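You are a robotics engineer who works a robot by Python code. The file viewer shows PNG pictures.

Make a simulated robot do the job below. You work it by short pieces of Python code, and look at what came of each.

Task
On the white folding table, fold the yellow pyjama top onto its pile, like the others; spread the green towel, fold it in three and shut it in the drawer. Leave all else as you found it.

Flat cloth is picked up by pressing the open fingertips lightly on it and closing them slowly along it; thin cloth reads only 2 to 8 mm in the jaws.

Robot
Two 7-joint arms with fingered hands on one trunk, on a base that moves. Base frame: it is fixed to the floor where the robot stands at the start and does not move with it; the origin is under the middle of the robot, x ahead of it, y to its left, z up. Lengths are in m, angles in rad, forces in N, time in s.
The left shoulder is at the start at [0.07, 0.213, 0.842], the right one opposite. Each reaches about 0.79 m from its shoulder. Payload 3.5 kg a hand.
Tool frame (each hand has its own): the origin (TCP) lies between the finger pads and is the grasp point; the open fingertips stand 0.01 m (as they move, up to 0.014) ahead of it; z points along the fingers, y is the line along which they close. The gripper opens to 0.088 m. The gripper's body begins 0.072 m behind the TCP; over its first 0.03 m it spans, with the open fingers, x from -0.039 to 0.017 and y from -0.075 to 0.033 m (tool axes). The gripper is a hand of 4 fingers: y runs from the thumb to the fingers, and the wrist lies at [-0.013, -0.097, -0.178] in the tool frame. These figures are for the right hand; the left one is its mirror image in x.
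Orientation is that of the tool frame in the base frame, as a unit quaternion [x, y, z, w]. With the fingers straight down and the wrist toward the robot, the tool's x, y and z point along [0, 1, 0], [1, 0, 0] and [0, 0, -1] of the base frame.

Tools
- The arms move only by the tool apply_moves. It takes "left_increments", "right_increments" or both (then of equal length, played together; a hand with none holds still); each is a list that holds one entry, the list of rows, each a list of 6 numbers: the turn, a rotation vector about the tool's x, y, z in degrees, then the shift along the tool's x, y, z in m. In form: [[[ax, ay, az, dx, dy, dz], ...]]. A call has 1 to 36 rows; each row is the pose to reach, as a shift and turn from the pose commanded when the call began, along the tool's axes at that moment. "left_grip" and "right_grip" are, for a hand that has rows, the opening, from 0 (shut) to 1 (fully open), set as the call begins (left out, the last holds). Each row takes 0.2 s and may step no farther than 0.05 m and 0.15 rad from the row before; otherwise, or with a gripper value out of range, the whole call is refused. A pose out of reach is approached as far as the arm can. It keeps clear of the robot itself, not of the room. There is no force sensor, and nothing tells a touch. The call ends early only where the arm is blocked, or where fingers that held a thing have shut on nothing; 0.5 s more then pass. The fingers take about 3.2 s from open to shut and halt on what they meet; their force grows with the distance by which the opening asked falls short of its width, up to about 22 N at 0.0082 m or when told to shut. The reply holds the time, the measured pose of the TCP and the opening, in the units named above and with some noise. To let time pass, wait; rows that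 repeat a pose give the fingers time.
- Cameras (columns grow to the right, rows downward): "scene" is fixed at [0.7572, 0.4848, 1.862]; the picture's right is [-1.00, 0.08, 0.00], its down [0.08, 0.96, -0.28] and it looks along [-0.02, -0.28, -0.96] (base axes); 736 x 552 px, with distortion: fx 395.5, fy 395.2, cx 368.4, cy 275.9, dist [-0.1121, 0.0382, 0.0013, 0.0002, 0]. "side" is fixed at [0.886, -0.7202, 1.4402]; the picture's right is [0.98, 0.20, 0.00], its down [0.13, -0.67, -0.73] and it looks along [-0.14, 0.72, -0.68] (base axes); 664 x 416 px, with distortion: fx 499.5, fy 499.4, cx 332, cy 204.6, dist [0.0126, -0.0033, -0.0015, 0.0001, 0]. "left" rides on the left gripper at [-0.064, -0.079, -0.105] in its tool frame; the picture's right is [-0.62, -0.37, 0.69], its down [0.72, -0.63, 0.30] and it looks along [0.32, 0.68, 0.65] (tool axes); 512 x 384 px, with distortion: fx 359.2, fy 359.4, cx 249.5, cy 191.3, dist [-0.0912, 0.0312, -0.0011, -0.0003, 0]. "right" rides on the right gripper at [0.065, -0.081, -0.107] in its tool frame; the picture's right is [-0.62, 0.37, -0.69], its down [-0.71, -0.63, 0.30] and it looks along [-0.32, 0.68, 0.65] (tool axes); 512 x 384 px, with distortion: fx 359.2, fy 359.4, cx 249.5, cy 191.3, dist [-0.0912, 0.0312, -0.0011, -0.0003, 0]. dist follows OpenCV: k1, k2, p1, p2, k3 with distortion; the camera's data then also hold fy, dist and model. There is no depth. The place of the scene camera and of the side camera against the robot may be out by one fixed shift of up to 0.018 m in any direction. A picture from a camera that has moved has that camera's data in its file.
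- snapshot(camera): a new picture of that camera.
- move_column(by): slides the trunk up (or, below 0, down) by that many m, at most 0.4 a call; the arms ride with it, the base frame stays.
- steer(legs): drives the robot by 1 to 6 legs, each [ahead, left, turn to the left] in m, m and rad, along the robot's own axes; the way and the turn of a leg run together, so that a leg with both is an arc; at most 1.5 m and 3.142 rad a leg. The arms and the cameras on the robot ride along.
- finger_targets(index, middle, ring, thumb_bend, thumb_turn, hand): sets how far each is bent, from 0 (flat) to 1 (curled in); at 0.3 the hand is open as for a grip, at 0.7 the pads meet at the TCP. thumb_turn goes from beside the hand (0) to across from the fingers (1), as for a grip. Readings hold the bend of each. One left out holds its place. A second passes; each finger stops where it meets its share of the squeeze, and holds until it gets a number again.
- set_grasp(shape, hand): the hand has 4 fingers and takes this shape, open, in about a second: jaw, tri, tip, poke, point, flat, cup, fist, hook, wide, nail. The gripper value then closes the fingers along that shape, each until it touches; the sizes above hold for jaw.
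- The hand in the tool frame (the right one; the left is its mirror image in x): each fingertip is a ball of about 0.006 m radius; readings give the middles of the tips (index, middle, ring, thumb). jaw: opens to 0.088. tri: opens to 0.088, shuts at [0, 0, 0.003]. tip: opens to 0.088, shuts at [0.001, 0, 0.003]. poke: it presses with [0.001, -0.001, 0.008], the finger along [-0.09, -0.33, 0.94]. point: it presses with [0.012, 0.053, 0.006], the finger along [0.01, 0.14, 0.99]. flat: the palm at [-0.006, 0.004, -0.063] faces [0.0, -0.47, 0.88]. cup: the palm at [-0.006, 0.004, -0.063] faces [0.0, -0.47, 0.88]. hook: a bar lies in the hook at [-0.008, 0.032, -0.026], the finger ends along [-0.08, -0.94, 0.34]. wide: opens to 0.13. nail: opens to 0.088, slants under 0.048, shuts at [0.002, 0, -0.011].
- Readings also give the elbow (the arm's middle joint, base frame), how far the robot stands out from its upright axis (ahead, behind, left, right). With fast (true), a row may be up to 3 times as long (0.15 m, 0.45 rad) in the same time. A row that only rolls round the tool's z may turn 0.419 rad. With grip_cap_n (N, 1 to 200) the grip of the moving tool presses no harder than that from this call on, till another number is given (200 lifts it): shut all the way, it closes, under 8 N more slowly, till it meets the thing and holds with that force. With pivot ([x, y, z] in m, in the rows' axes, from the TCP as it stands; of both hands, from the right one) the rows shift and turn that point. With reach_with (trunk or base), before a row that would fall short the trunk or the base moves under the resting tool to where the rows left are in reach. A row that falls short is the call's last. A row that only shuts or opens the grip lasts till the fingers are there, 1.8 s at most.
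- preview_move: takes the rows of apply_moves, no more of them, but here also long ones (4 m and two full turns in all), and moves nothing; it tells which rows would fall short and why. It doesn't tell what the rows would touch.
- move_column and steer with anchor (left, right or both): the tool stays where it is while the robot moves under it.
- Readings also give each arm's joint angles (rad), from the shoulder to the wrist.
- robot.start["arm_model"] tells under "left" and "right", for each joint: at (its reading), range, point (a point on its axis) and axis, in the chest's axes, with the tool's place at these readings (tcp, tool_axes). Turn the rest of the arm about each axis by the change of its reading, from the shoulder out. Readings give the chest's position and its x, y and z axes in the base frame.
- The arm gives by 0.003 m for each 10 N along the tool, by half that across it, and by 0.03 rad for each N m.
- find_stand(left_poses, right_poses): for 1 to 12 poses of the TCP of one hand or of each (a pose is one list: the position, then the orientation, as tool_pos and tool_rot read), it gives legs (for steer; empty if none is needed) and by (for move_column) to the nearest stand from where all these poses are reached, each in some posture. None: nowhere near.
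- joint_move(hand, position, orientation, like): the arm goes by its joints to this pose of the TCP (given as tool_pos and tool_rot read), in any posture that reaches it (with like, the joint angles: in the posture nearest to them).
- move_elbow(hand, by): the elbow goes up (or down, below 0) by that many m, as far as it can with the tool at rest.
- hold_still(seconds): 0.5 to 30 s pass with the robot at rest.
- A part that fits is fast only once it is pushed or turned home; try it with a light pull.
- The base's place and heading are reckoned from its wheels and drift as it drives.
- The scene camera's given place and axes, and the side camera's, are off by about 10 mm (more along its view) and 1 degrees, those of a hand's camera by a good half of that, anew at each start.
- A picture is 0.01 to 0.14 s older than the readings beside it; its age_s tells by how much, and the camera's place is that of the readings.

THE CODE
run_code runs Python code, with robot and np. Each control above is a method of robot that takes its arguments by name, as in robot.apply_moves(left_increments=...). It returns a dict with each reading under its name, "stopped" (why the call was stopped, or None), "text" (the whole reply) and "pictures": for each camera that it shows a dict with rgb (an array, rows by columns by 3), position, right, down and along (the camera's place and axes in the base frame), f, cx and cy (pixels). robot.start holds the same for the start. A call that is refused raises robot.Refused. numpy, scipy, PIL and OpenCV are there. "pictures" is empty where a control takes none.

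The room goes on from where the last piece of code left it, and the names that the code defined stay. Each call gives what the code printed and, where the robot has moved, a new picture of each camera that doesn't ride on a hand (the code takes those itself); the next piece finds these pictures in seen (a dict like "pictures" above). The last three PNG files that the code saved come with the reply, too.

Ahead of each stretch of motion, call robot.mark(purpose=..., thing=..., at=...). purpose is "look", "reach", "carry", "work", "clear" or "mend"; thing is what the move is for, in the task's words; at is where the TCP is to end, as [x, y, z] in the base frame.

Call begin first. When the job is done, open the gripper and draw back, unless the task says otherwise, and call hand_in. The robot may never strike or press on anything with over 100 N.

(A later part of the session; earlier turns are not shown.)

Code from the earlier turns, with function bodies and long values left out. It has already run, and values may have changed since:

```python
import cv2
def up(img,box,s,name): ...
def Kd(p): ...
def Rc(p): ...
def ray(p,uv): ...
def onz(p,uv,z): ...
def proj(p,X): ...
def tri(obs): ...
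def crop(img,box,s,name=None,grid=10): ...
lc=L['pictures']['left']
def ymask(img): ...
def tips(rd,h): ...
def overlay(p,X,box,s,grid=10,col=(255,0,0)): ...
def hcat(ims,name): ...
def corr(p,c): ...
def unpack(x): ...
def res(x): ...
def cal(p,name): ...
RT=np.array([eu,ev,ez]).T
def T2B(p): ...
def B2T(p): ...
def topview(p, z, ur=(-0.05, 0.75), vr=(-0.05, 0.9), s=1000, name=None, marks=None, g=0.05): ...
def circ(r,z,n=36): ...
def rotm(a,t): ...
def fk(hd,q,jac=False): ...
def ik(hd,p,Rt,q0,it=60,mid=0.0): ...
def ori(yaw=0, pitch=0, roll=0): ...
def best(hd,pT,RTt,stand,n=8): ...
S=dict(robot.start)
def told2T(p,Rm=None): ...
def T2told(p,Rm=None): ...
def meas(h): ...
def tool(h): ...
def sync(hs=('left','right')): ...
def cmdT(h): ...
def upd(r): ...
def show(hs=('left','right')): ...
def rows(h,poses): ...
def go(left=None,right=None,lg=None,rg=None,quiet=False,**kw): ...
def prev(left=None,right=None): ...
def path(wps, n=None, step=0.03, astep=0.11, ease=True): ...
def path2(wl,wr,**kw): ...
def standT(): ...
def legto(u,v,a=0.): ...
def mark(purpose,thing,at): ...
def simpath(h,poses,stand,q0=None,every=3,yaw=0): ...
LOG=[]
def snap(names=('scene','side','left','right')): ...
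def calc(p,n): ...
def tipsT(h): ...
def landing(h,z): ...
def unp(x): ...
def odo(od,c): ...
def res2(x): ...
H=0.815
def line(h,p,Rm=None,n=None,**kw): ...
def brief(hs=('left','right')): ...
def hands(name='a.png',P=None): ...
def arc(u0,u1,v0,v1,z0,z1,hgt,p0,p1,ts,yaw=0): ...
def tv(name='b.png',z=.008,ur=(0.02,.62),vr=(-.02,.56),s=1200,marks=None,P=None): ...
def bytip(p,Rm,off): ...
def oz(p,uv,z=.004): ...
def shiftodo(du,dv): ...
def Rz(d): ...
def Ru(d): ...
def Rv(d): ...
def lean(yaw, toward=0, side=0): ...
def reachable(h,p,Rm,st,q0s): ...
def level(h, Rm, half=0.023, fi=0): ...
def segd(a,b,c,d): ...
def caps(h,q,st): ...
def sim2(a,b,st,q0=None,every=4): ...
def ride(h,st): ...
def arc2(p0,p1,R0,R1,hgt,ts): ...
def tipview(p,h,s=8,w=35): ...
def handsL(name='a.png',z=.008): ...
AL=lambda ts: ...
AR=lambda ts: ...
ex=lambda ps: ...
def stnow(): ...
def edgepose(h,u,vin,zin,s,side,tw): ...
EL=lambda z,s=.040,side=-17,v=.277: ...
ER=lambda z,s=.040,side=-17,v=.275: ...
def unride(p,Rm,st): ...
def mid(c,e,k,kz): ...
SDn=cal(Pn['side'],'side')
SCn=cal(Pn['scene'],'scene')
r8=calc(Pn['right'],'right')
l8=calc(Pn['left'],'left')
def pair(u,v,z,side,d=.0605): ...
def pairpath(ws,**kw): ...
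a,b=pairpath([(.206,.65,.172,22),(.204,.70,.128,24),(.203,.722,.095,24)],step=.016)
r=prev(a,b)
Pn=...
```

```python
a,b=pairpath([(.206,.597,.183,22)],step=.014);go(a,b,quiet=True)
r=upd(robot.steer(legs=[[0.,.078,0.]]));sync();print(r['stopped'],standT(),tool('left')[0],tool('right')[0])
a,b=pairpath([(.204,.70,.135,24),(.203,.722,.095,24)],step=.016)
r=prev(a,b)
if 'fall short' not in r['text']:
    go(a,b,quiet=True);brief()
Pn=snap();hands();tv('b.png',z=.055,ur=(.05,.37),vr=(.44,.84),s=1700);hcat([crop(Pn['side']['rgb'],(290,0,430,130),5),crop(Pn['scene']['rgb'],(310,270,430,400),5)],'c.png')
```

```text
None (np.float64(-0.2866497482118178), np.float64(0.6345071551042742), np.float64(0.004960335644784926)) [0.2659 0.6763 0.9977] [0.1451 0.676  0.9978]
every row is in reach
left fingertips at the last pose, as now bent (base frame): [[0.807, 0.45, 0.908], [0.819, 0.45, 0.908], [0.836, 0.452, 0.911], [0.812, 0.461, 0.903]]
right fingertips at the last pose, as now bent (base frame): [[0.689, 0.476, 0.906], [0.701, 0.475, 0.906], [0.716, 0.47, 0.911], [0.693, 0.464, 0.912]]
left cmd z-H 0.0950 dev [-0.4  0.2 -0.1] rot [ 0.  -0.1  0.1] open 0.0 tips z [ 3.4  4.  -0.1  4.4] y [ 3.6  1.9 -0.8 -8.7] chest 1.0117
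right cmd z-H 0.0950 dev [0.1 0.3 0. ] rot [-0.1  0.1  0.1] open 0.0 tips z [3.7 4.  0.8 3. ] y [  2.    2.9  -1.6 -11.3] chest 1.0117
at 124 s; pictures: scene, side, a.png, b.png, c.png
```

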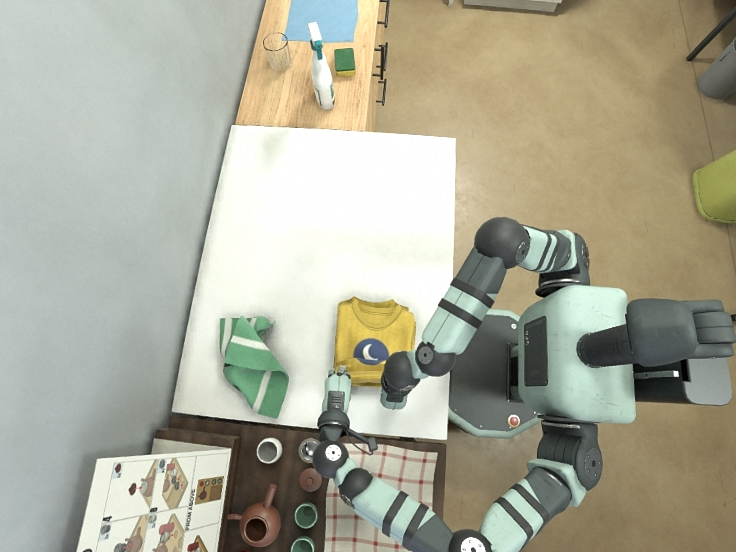

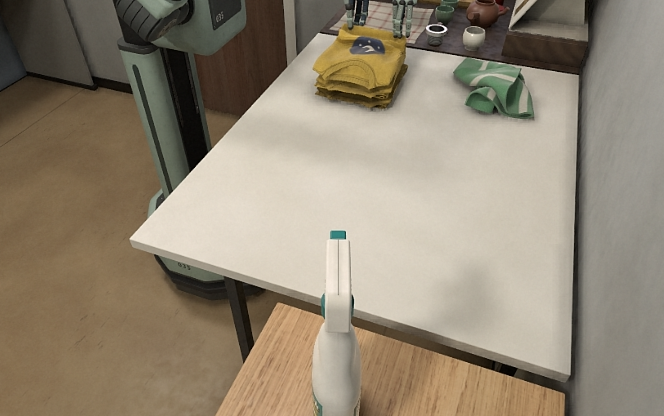

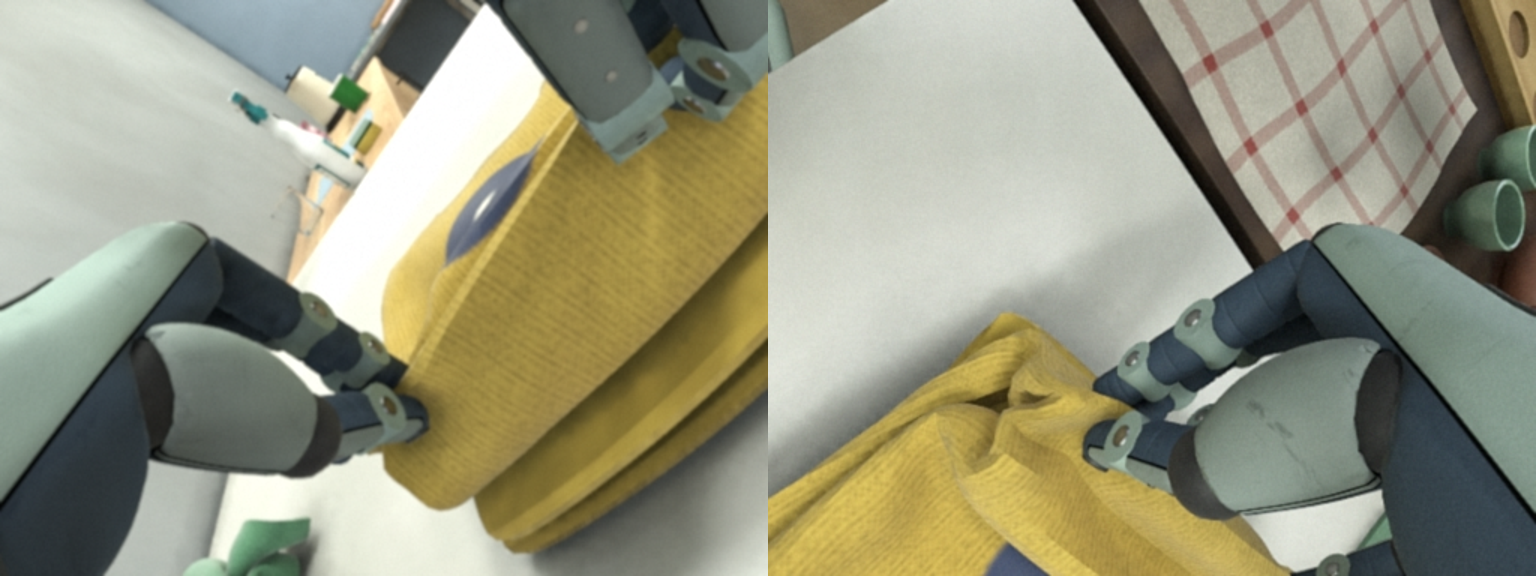

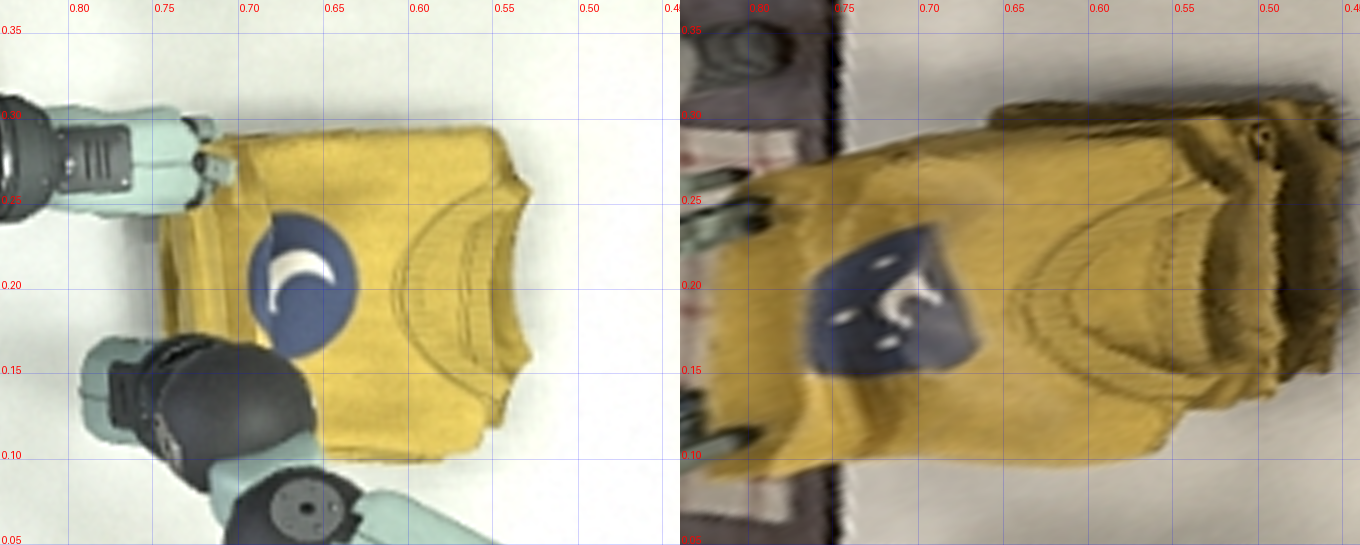

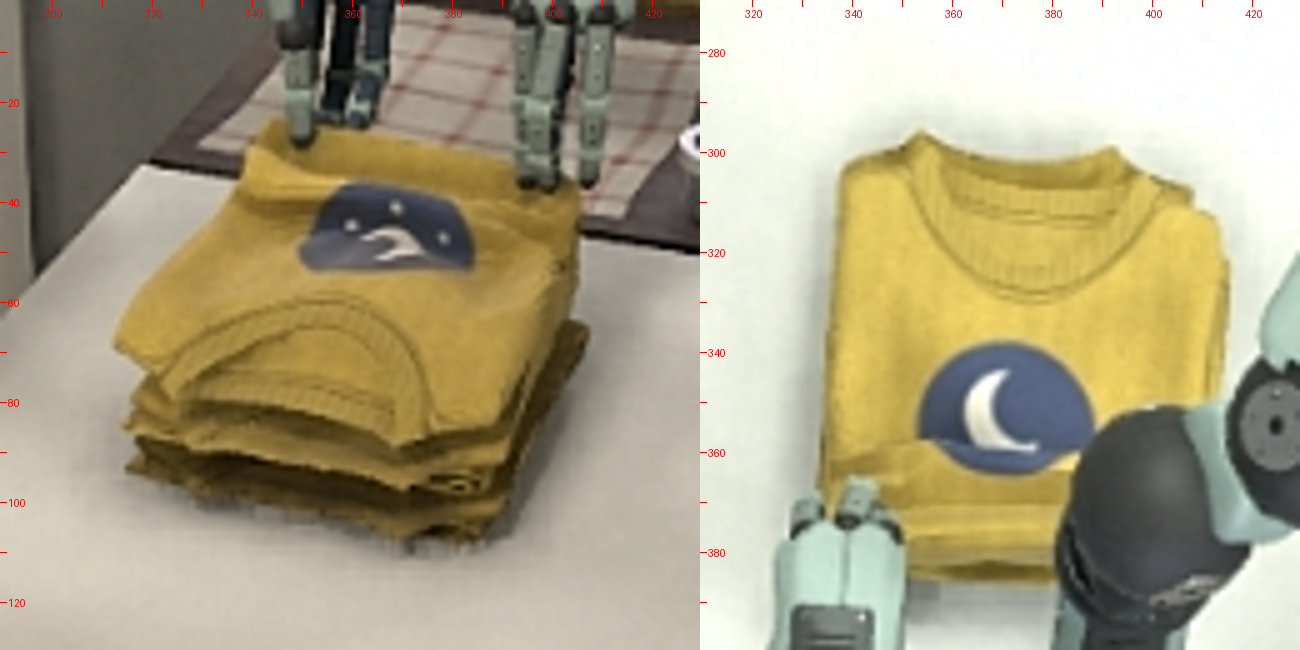

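```python
a,b=pairpath([(.203,.740,.078,27),(.203,.748,.062,29)],step=.007)
r=prev(a,b)
if 'fall short' not in r['text']:
    go(a,b,quiet=True);brief()
Pn=snap();hands();tv('b.png',z=.055,ur=(.05,.37),vr=(.44,.84),s=1700);hcat([crop(Pn['side']['rgb'],(290,0,430,130),5),crop(Pn['scene']['rgb'],(310,270,430,400),5)],'c.png')
```

```text
every row is in reach
left fingertips at the last pose, as now bent (base frame): [[0.812, 0.476, 0.875], [0.823, 0.476, 0.875], [0.84, 0.478, 0.878], [0.816, 0.486, 0.87]]
right fingertips at the last pose, as now bent (base frame): [[0.693, 0.502, 0.873], [0.705, 0.5, 0.872], [0.721, 0.496, 0.878], [0.697, 0.49, 0.88]]
left cmd z-H 0.0620 dev [-0.9  0.6  0.5] rot [ 0.   0.  -0.1] open 0.0 tips z [ 3.4  4.  -0.1  4.4] y [ 3.6  1.9 -0.8 -8.7] chest 1.0112
right cmd z-H 0.0620 dev [-0.3  0.8  0.6] rot [ 0.1  0.1 -0.2] open 0.0 tips z [3.7 4.  0.8 3. ] y [  2.    2.9  -1.6 -11.3] chest 1.0112
at 130 s; pictures: scene, side, a.png, b.png, c.png
```

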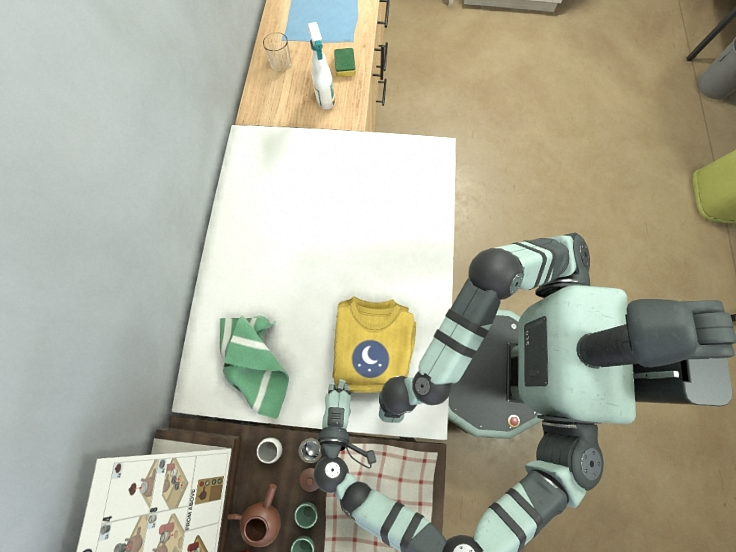

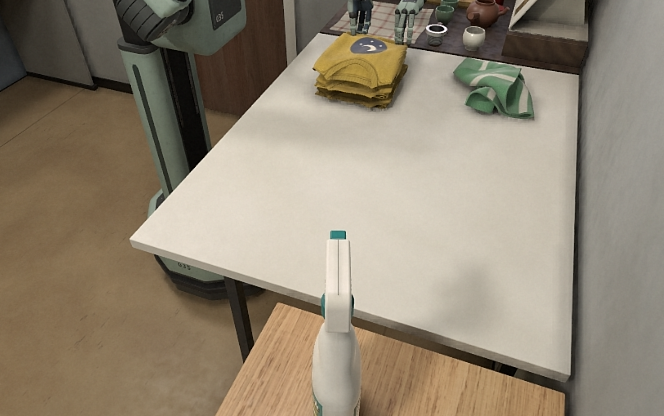

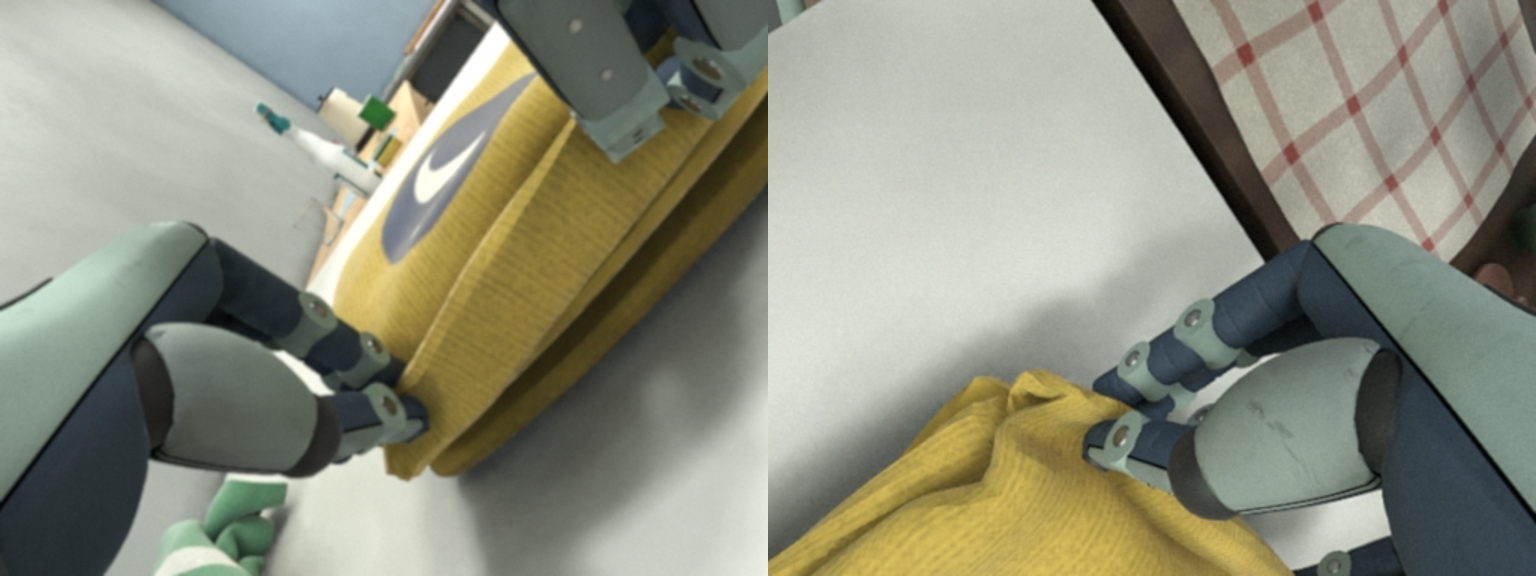

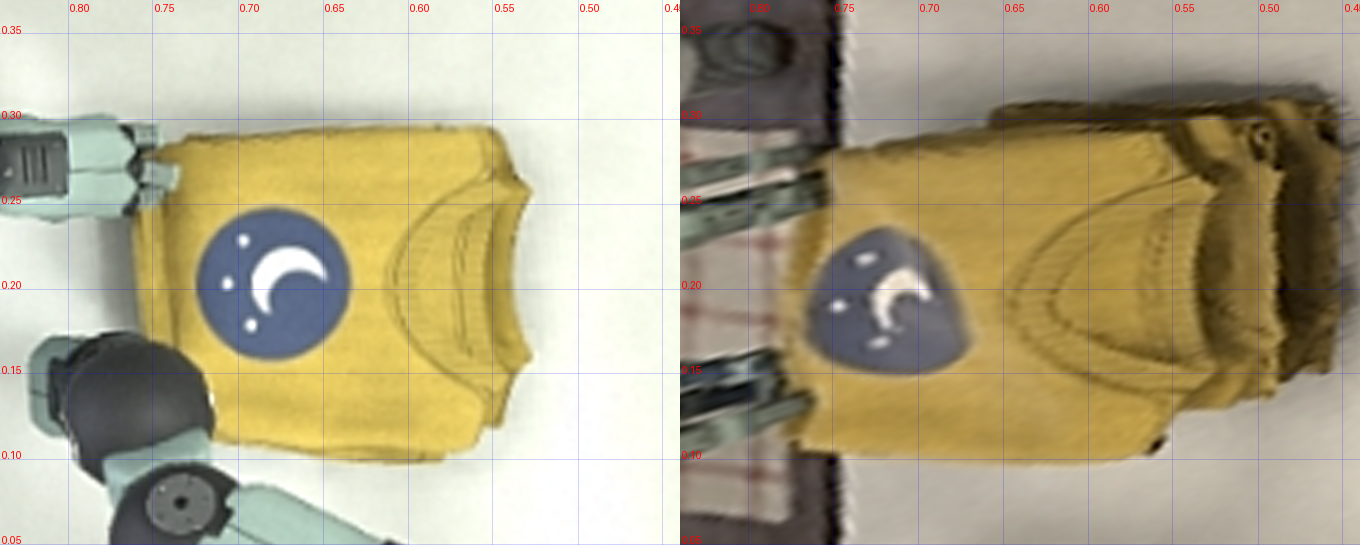

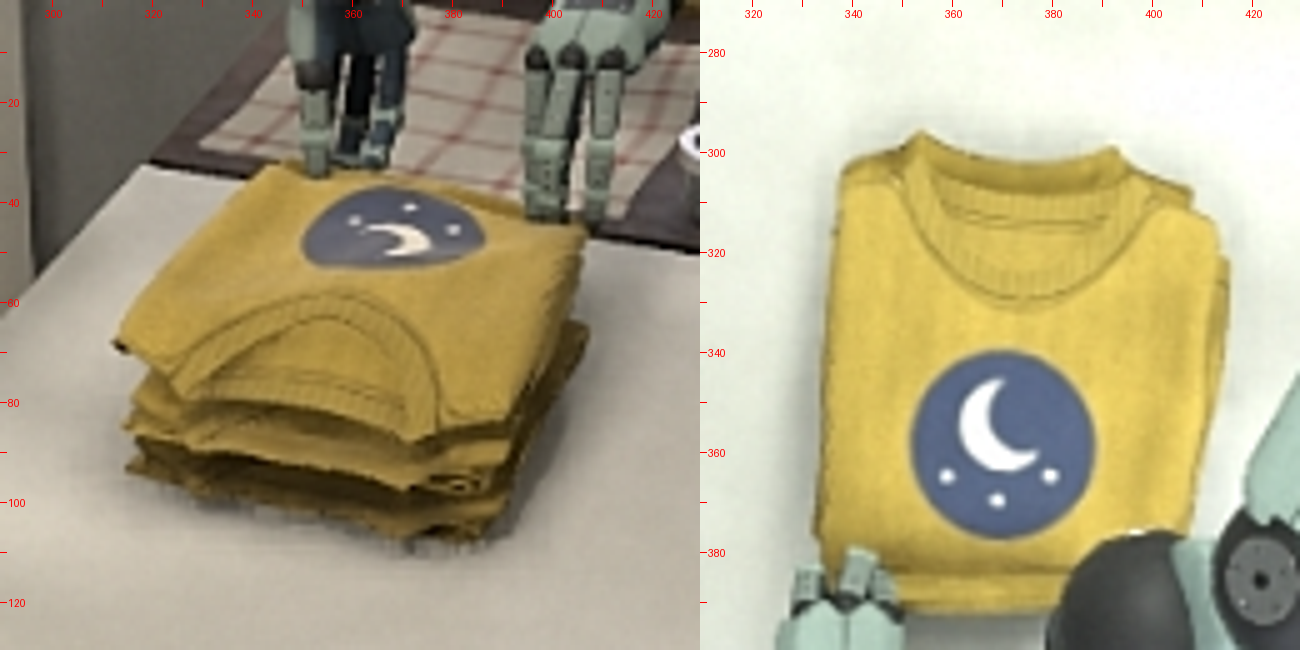

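```python
a,b=pairpath([(.203,.741,.058,29)],step=.004);go(a,b,quiet=True);brief()
mark('clear','yellow pyjama top',(.264,.765,H+.13))
cl=cmdT('left');cr=cmdT('right')
a=line('left',cl[0]+[0,.006,.003],n=5,ease=False);b=line('right',cr[0]+[0,.006,.003],n=5,ease=False)
a+=path([a[-1],(a[-1][0]+[0,.014,.025],lean(-90,4,25)),(a[-1][0]+[0,.018,.07],lean(-90,4,10))],n=7)
b+=path([b[-1],(b[-1][0]+[0,.012,.025],lean(90,4,22)),(b[-1][0]+[0,.014,.07],lean(90,4,5))],n=7)
r=prev(a,b)
go(a,b,lg=.33,rg=.33,quiet=True);brief()
Pn=snap();hands();tv('b.png',z=.055,ur=(.05,.37),vr=(.44,.84),s=1700);hcat([crop(Pn['side']['rgb'],(300,15,420,120),6),crop(Pn['scene']['rgb'],(315,285,430,400),6)],'c.png')
```

```text
left cmd z-H 0.0580 dev [-0.4  0.8  1.6] rot [ 0.   0.  -0.1] open 0.0 tips z [ 3.4  4.  -0.1  3.9] y [ 3.6  1.9 -0.8 -9.1] chest 1.011
right cmd z-H 0.0580 dev [-0.2  1.1  0.7] rot [ 0.1  0.1 -0.2] open 0.0 tips z [3.7 4.  0.8 3. ] y [  2.    2.9  -1.6 -11.3] chest 1.011
every row is in reach
left fingertips at the last pose, as now bent (base frame): [[0.815, 0.493, 0.942], [0.826, 0.493, 0.943], [0.843, 0.494, 0.947], [0.82, 0.505, 0.94]]
right fingertips at the last pose, as now bent (base frame): [[0.696, 0.516, 0.942], [0.708, 0.515, 0.942], [0.723, 0.509, 0.947], [0.7, 0.502, 0.944]]
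left cmd z-H 0.1310 dev [ 0.   1.2 -0.2] rot [-0.  -0.2 -0.2] open 0.0287 tips z [4.4 3.  0.  3.2] y [ 20.5  20.   21.4 -22.4] chest 1.011
right cmd z-H 0.1310 dev [-0.2  0.7  0.1] rot [-0.1  0.1  0. ] open 0.03 tips z [ 2.5  3.8 -1.1  1.4] y [ 19.9  20.9  21.4 -22.1] chest 1.011
at 134 s; pictures: scene, side, a.png, b.png, c.png
```

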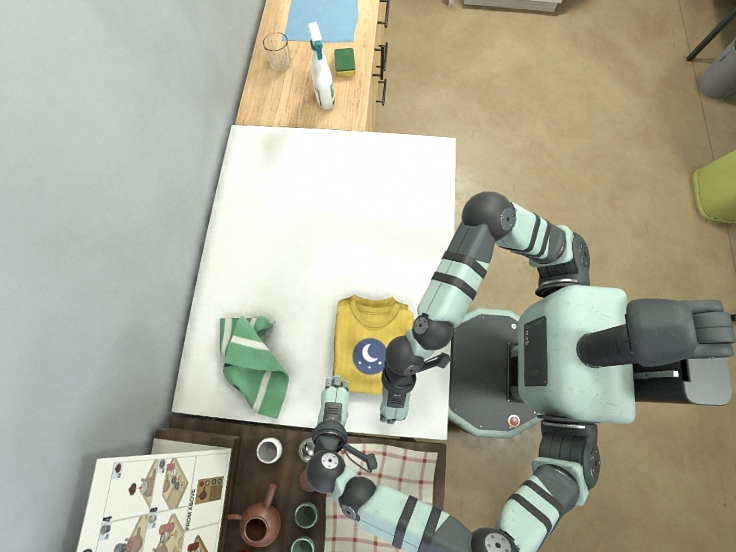

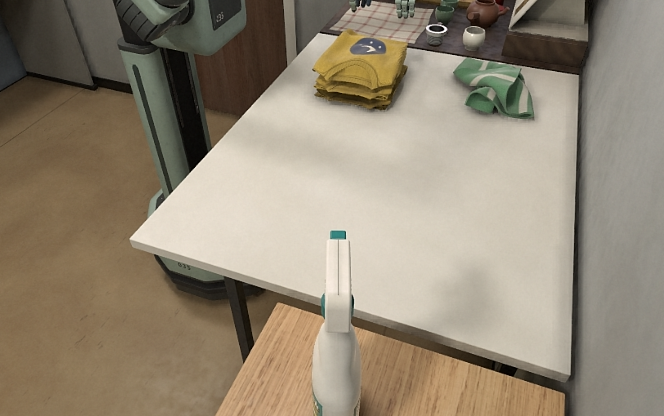

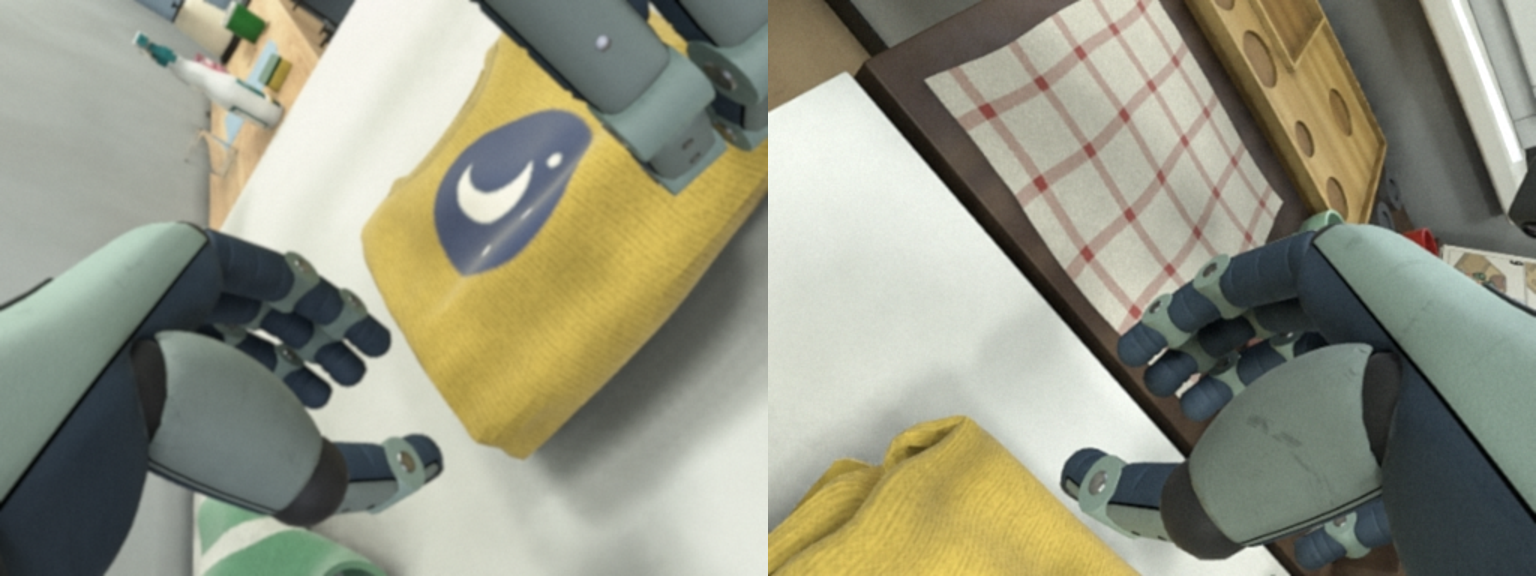

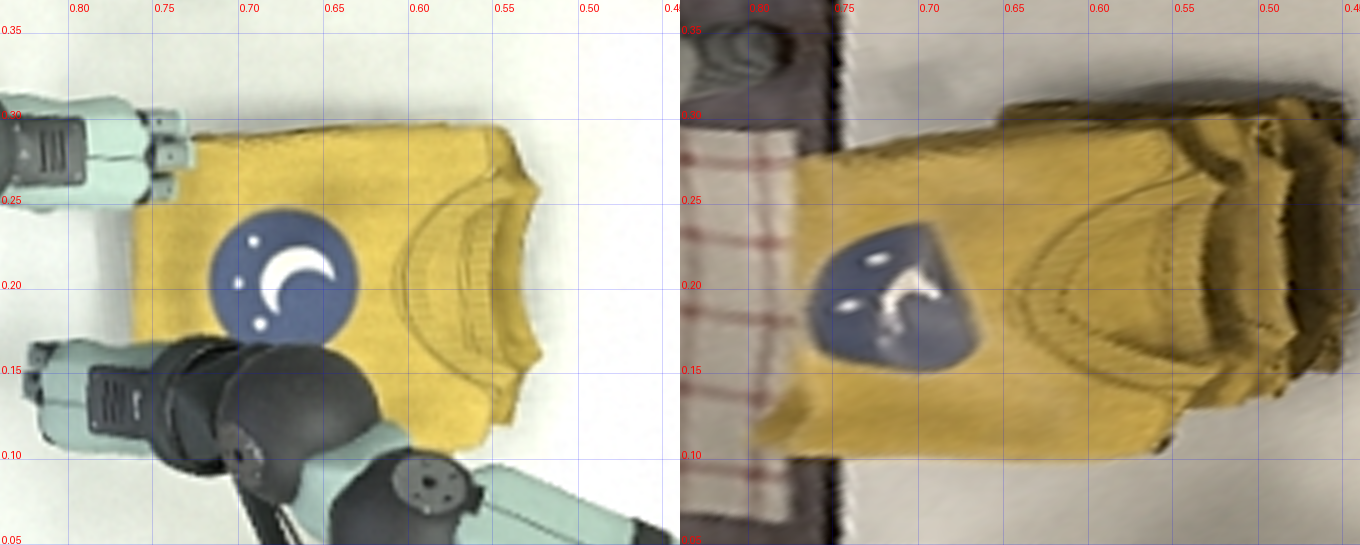

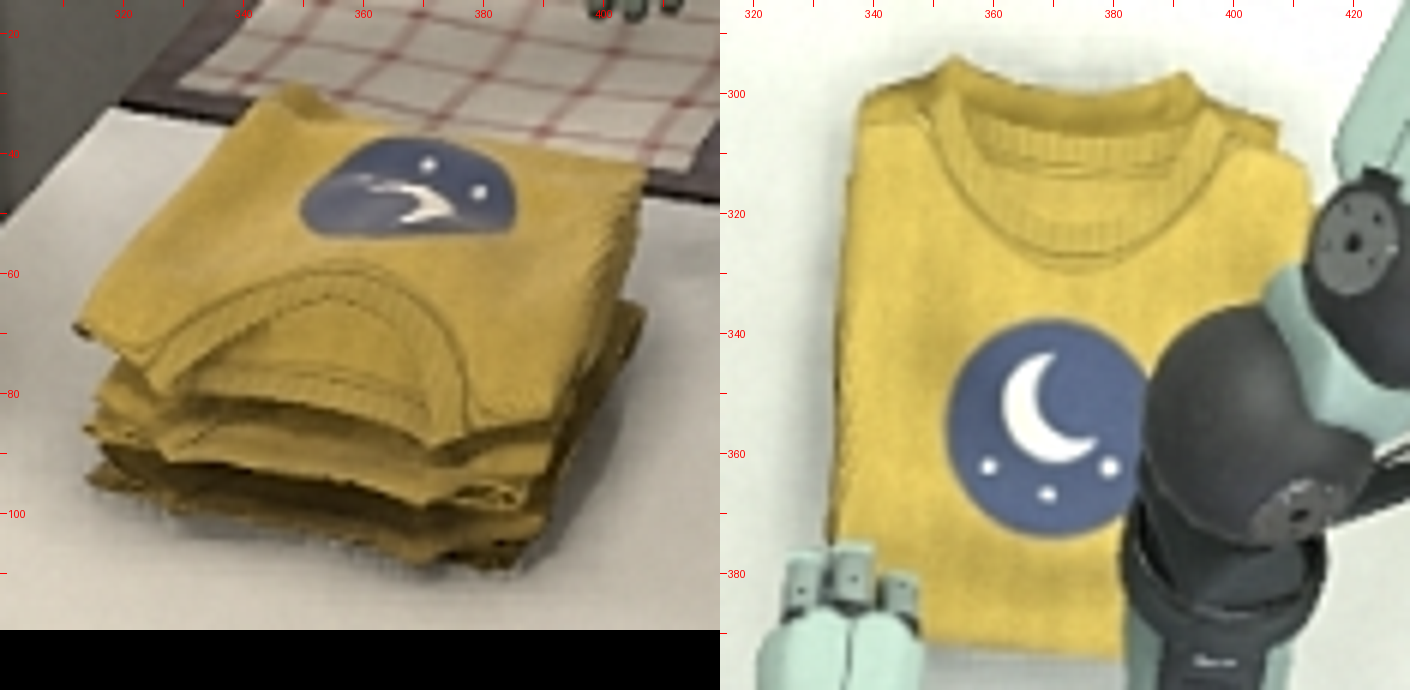

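```python
SDn=cal(Pn['side'],'side');SCn=cal(Pn['scene'],'scene');l9=calc(Pn['left'],'left')
for n,o in dict(star_mid=[(SDn,(370.8,42)),(SCn,(369,366.7))],star_far=[(SDn,(379.3,46.5)),(SCn,(359.3,362.2))],moon_tip=[(SDn,(365.5,51.5)),(SCn,(370.3,343.3))],print_top=[(SDn,(364,54)),(SCn,(370.5,337))],neck=[(SDn,(356,57.5)),(SCn,(372.5,329.5))],sh_near=[(SDn,(312,68.5)),(SCn,(411.5,311.5))],sh_far=[(SDn,(391.5,84)),(SCn,(338,305))],backneck=[(SDn,(349,81)),(SCn,(375,306.5))],corner_far=[(SDn,(407,43)),(l9,(350,305))]).items():
    Xp,r=tri(o);print(n,B2T(Xp)-[0,0,H],r)
crop(Pn['scene']['rgb'],(205,305,305,425),8,'a.png');crop(Pn['side']['rgb'],(440,45,550,130),9,'b.png')
ims=[]
for i,(s_,P_,o_) in enumerate(LOG):
    for h in('left','right'):
        if h in P_:
            hs=cv2.cvtColor(P_[h]['rgb'],cv2.COLOR_RGB2HSV);m=(hs[...,0]>55)&(hs[...,0]<80)&(hs[...,1]>80)
            if m.sum()>1200: print(i,h,m.sum())
```

```text
star_mid [0.2028 0.7002 0.0747] [0.001, 0.001]
star_far [0.227  0.6915 0.0711] [0.0008, 0.0008]
moon_tip [0.2056 0.6452 0.0758] [0.0002, 0.0002]
print_top [0.2065 0.6303 0.0766] [0.0003, 0.0003]
neck [0.1986 0.6103 0.0755] [0.0045, 0.0045]
sh_near [0.108  0.5554 0.058 ] [0.0021, 0.0021]
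sh_far [0.2952 0.5548 0.056 ] [0.0007, 0.0007]
backneck [0.2004 0.5486 0.0479] [0.0015, 0.0015]
corner_far [0.2742 0.7657 0.0544] [0.0033, 0.0033]
0 right 1662
22 right 1398
23 right 1214
32 left 1244
at 134 s; pictures: a.png, b.png
```

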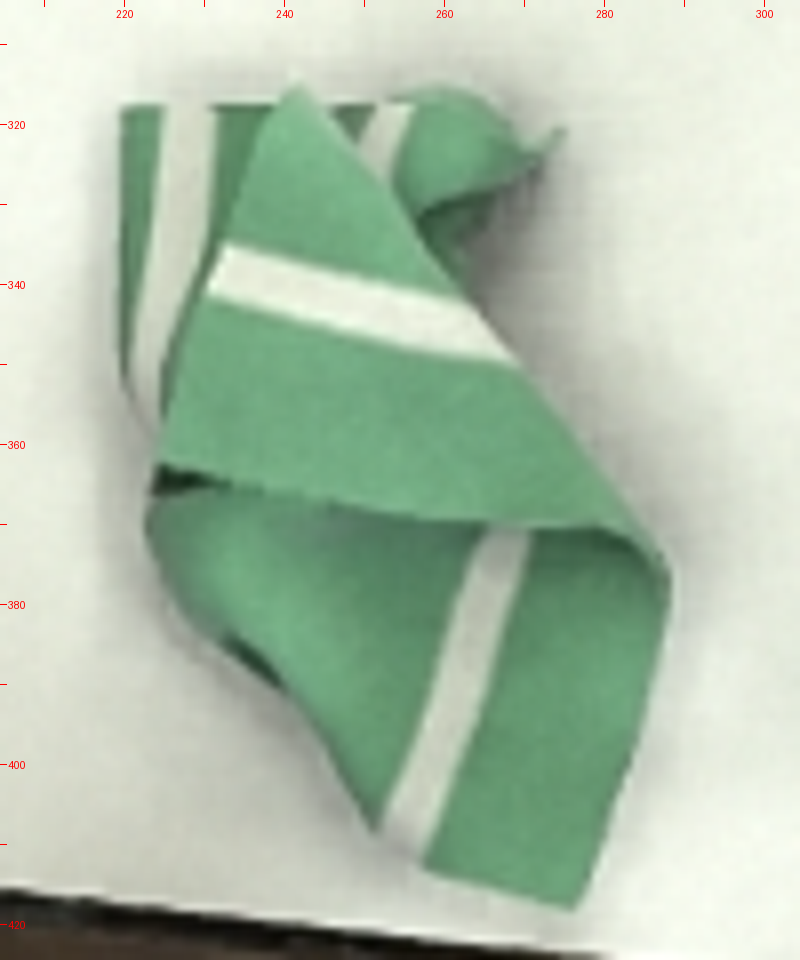

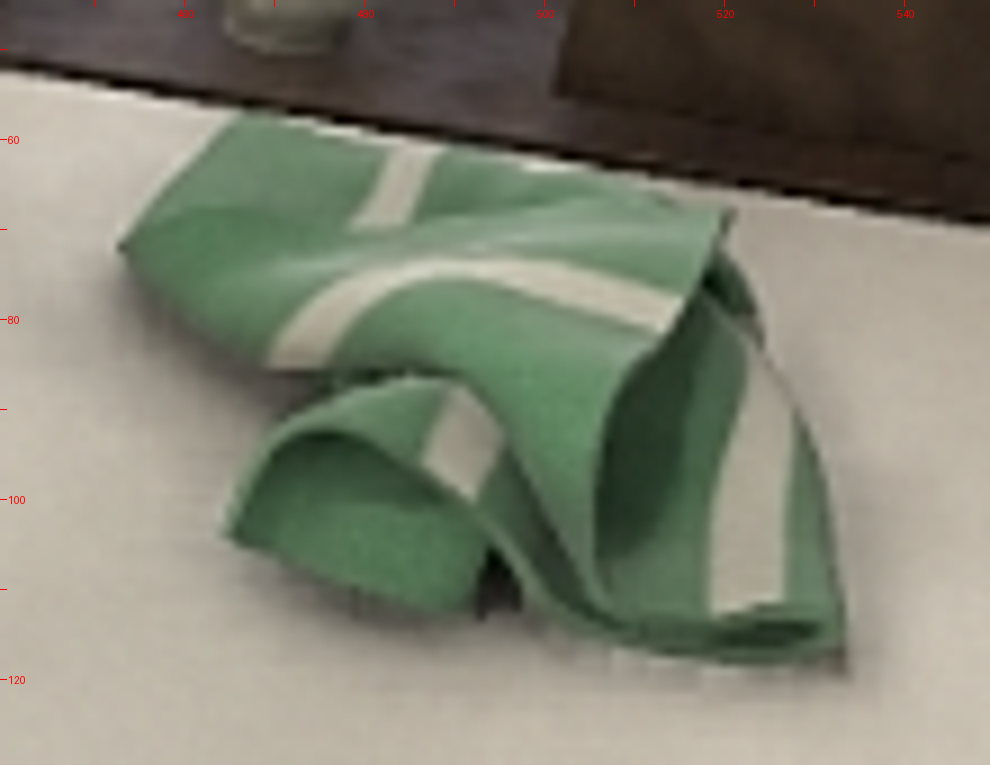

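```python
TP={}
for n,o in dict(A=[(SDn,(521,68)),(SCn,(223.7,362.3))],B=[(SDn,(466,57)),(SCn,(276.5,418.5))],C=[(SDn,(533.5,117.5)),(SCn,(219.5,317.5))],bend=[(SDn,(453,72)),(SCn,(288,380))],s1a=[(SDn,(516,77.5)),(SCn,(230.3,341.3))],s1b=[(SDn,(512,82)),(SCn,(232.7,335))],tipE=[(SDn,(506,109)),(SCn,(241.5,315))],D1=[(SDn,(464.5,104)),(SCn,(275,320.5))],s1e=[(SDn,(469.5,85.5)),(SCn,(269,350))],sB1=[(SDn,(483.5,60)),(SCn,(257.3,413))],sB2=[(SDn,(488.7,61)),(SCn,(251.3,408.5))]).items():
    Xp,r=tri(o);TP[n]=B2T(Xp);print(n,B2T(Xp)-[0,0,H],r)
ims=[]
for i,h,box in((22,'right',(290,0,400,190)),(23,'right',(290,90,400,280)),(0,'left',(150,220,290,384))):
    ims.append(crop(LOG[i][1][h]['rgb'],box,4,None,20))
hcat(ims,'a.png')
hcat([crop(lc['rgb'],(60,60,160,170),6,None,20),crop(LOG[32][1]['left']['rgb'],(90,290,230,384),6,None,20)],'b.png')
crop(lc['rgb'],(130,250,400,384),4,'c.png',20)
```

```text
A [0.558  0.7224 0.0604] [0.0012, 0.0012]
B [0.4216 0.8447 0.0066] [0.0011, 0.0011]
C [0.6085 0.6065 0.0091] [0.002, 0.002]
bend [0.4049 0.7486 0.0087] [0.0007, 0.0007]
s1a [0.5507 0.6702 0.0615] [0.0003, 0.0003]
s1b [0.5464 0.6537 0.0586] [0.0022, 0.0022]
tipE [0.5466 0.5965 0.0227] [0.0006, 0.0006]
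D1 [0.4578 0.6014 0.0135] [0.0012, 0.0012]
s1e [0.4581 0.6786 0.0194] [0.0039, 0.0039]
sB1 [0.4688 0.8359 0.011 ] [0.0028, 0.0028]
sB2 [0.4832 0.8262 0.0156] [0.0038, 0.0038]
at 134 s; pictures: a.png, b.png, c.png
```

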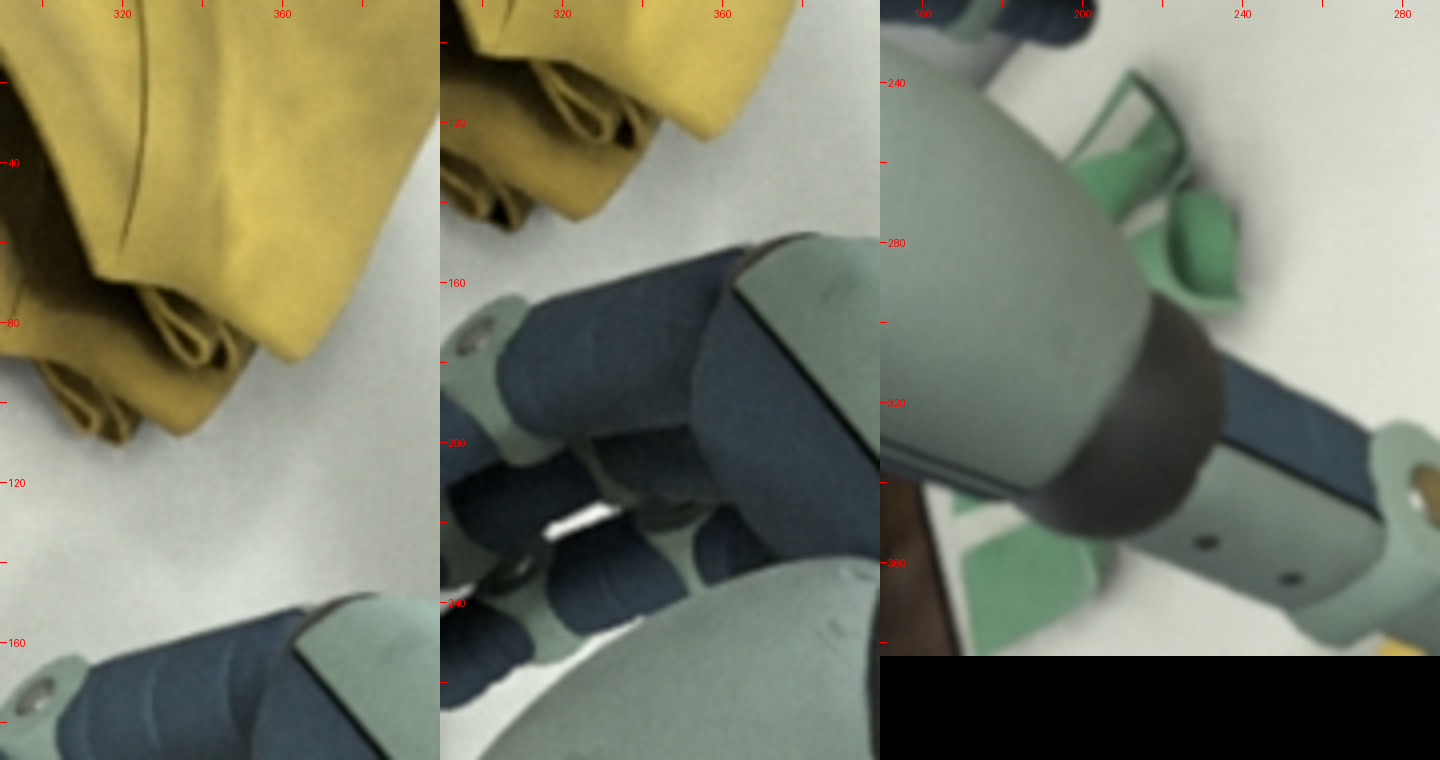

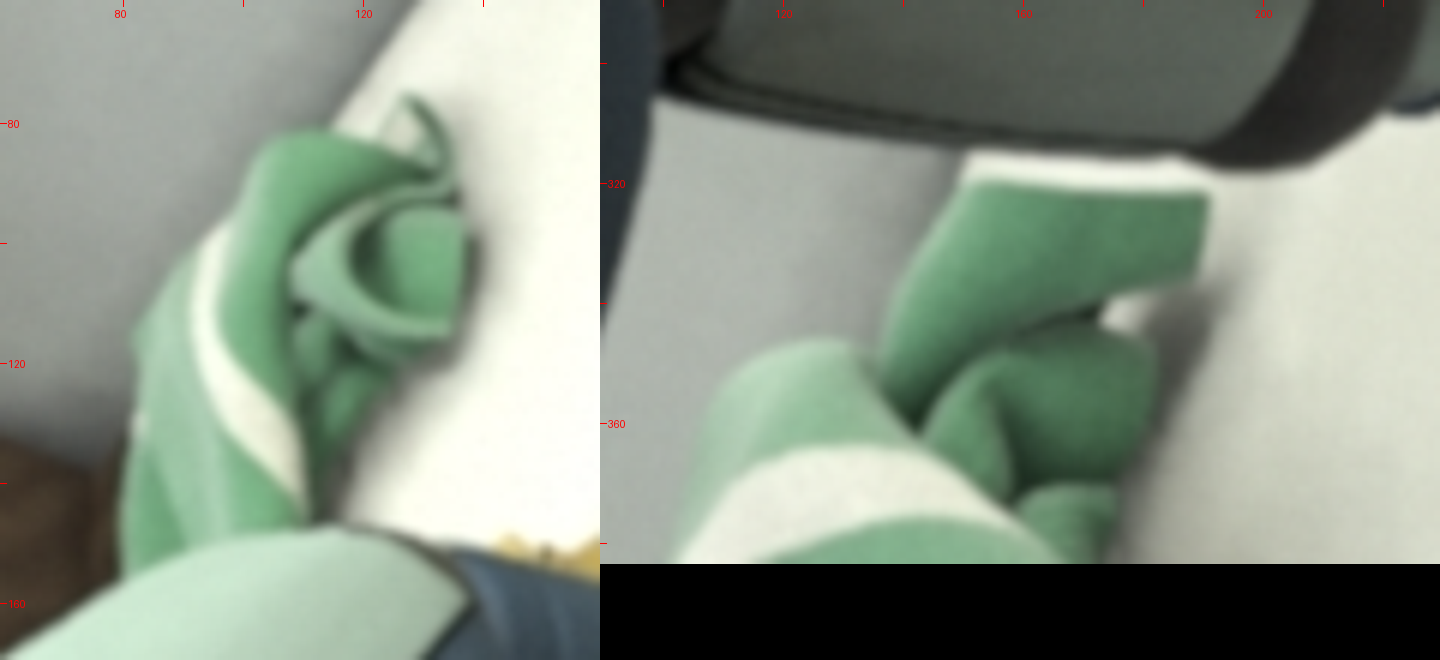

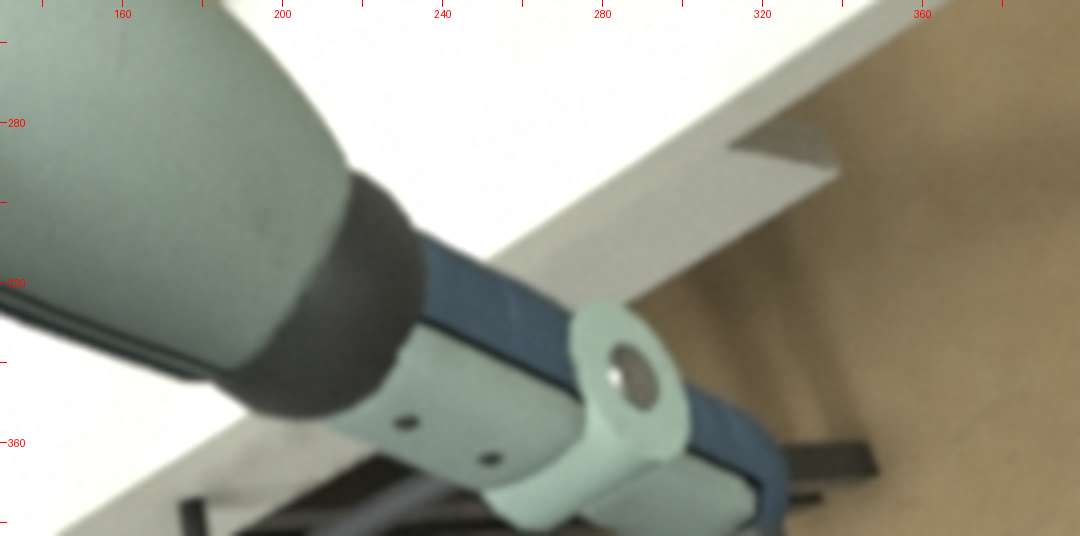

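```python
LC0=dict(cal(lc,'left'))
def onu(p,uv,u):
    d=ray(p,[uv])[0]@RT;o=B2T(p['position']);return o+d*(u-o[0])/d[0]
for uu in(0.,.01,.02): print('drawer front',uu,onu(LC0,(311,286),uu),onu(LC0,(339,292.5),uu),'post',onu(LC0,(178,375),uu),'table edge low',onu(LC0,(366,250),0))
qL=np.array(S['left_joint angles']);qR=np.array(S['right_joint angles'])
for st in[(-.205,.59,1.012,12),(-.205,.59,1.012,17),(-.205,.59,1.012,22),(-.19,.56,1.012,17),(-.22,.62,1.012,15)]:
    rr=[reachable('left',(.442,.818,H+.011),lean(-11,0,0),st,[qL])[0]]
    for yaw,tw,sd2 in((95,30,15),(95,40,15),(95,45,25),(105,45,20),(95,55,20)):
        rr.append(reachable('right',(.536,.72,H+.056),lean(yaw,tw,sd2),st,[qR])[0])
    print(st,np.round(rr,2))
print(standT());show()
```

```text
drawer front 0.0 [0.     0.4081 0.7937] [0.     0.4091 0.7425] post [0.     0.6382 0.7785] table edge low [0.     0.3459 0.7942]
drawer front 0.01 [0.01   0.4208 0.7706] [0.01   0.4219 0.7151] post [0.01   0.67   0.7541] table edge low [0.     0.3459 0.7942]
drawer front 0.02 [0.02   0.4336 0.7475] [0.02   0.4348 0.6878] post [0.02   0.7018 0.7298] table edge low [0.     0.3459 0.7942]
(-0.205, 0.59, 1.012, 12) [ 0.53 -0.37 -0.06 -0.08 -0.17  0.23]
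(-0.205, 0.59, 1.012, 17) [ 0.39 -0.16  0.33  0.23  0.22  0.38]
(-0.205, 0.59, 1.012, 22) [0.22 0.4  0.49 0.38 0.38 0.51]
(-0.19, 0.56, 1.012, 17) [ 0.48 -0.17  0.26  0.15  0.16  0.31]
(-0.22, 0.62, 1.012, 15) [ 0.34 -0.27  0.31  0.22 -0.03  0.39]
(np.float64(-0.2866497482118178), np.float64(0.6345071551042742), np.float64(0.004960335644784926))
t 133.6 stopped None
left at [0.2635 0.7662 0.9458] dev mm [ 0.   1.2 -0.2] rot dev [-0.  -0.2 -0.2] open 0.0287 bend [0.56, 0.57, 0.57, 0.57, 1.0]
    tips [[-0.0056, 0.0205, 0.0044], [0.0089, 0.02, 0.003], [0.0232, 0.0214, 0.0], [0.0003, -0.0224, 0.0032]] q [2.356, 0.524, 0.513, 1.417, -0.192, -0.997, -1.415] elbow [-0.01    0.9852  1.1792]
right at [0.1423 0.7617 0.9461] dev mm [-0.2  0.7  0.1] rot dev [-0.1  0.1  0. ] open 0.03 bend [0.57, 0.57, 0.57, 0.55, 1.0]
    tips [[0.0047, 0.0199, 0.0025], [-0.009, 0.0209, 0.0038], [-0.022, 0.0214, -0.0011], [-0.0002, -0.0221, 0.0014]] q [2.313, 0.066, 1.208, 1.569, 0.569, -0.599, -1.241] elbow [0.0132 0.431  1.2039]
at 134 s; pictures: none, as the robot has not moved
```

```python
st=(-.21,.59,1.012,19)
RA=lean(95,36,18);RB=ori(-11)
wl=[ride('left',st),((.36,.86,H+.13),lean(-40,0,0)),((.425,.825,H+.085),RB)]
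wr=[ride('right',st),((.24,.72,H+.16),lean(100,10,5)),((.42,.68,H+.16),lean(97,28,12)),((.525,.715,H+.125),RA)]
a,b=path2(wl,wr,step=.035);print(len(a));qs=sim2(a,b,st,every=2)
qs=sim2(path([wl[-1],((.442,.818,H+.011),RB)],n=3),path([wr[-1],((.536,.72,H+.056),RA)],n=3),st,qs,every=1)
A_=caps('right',qs['right'],st);print({k:(np.round(v[0]-[0,0,H],3),np.round(v[1]-[0,0,H],3)) for k,v in A_.items()})
```

```text
17
0  l [0.273 0.889 0.131] e0.000 mg0.66(j1) r [0.16  0.836 0.134] e0.000 mg0.49(j2) gap 0.052 cam-palm bottle 0.57
2  l [0.292 0.884 0.131] e0.000 mg0.67(j1) r [0.18  0.789 0.146] e0.000 mg0.61(j1) gap 0.080 cam-palm bottle 0.53
4  l [0.316 0.876 0.131] e0.000 mg0.69(j1) r [0.216 0.738 0.158] e0.000 mg0.56(j1) gap 0.103 palm-palm bottle 0.49
6  l [0.339 0.868 0.13 ] e0.000 mg0.69(j2) r [0.26  0.711 0.16 ] e0.000 mg0.54(j1) gap 0.105 cam-palm bottle 0.48
8  l [0.361 0.86  0.13 ] e0.000 mg0.60(j2) r [0.32  0.693 0.16 ] e0.000 mg0.54(j1) gap 0.099 palm-palm bottle 0.49
10  l [0.381 0.85  0.124] e0.000 mg0.55(j2) r [0.386 0.682 0.16 ] e0.000 mg0.57(j1) gap 0.088 palm-palm bottle 0.51
12  l [0.4   0.84  0.111] e0.000 mg0.48(j2) r [0.447 0.683 0.157] e0.000 mg0.58(j2) gap 0.075 palm-palm bottle 0.53
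14  l [0.417 0.83  0.094] e0.000 mg0.41(j2) r [0.499 0.701 0.137] e0.000 mg0.41(j2) gap 0.051 palm-palm bottle 0.56
16  l [0.425 0.825 0.085] e0.000 mg0.37(j2) r [0.525 0.715 0.125] e0.000 mg0.31(j2) gap 0.040 palm-palm bottle 0.58
0  l [0.43  0.823 0.062] e0.000 mg0.36(j2) r [0.528 0.717 0.104] e0.000 mg0.31(j2) gap 0.036 palm-palm bottle 0.58
1  l [0.437 0.82  0.034] e0.000 mg0.34(j2) r [0.533 0.718 0.077] e0.000 mg0.30(j2) gap 0.032 palm-palm bottle 0.57
2  l [0.442 0.818 0.011] e0.000 mg0.31(j2) r [0.536 0.72  0.056] e0.000 mg0.29(j2) gap 0.028 palm-palm bottle 0.57
{'up': (array([-0.076,  0.411,  0.197]), array([0.187, 0.54 , 0.241])), 'fore': (array([0.187, 0.54 , 0.241]), array([0.448, 0.677, 0.234])), 'wrist': (array([0.448, 0.677, 0.234]), array([0.472, 0.697, 0.188])), 'palm': (array([0.472, 0.697, 0.188]), array([0.502, 0.751, 0.111])), 'fing': (array([0.507, 0.756, 0.1  ]), array([0.542, 0.733, 0.056])), 'cam': (array([0.421, 0.651, 0.136]), array([0.441, 0.675, 0.167]))}
at 134 s; pictures: none, as the robot has not moved
```

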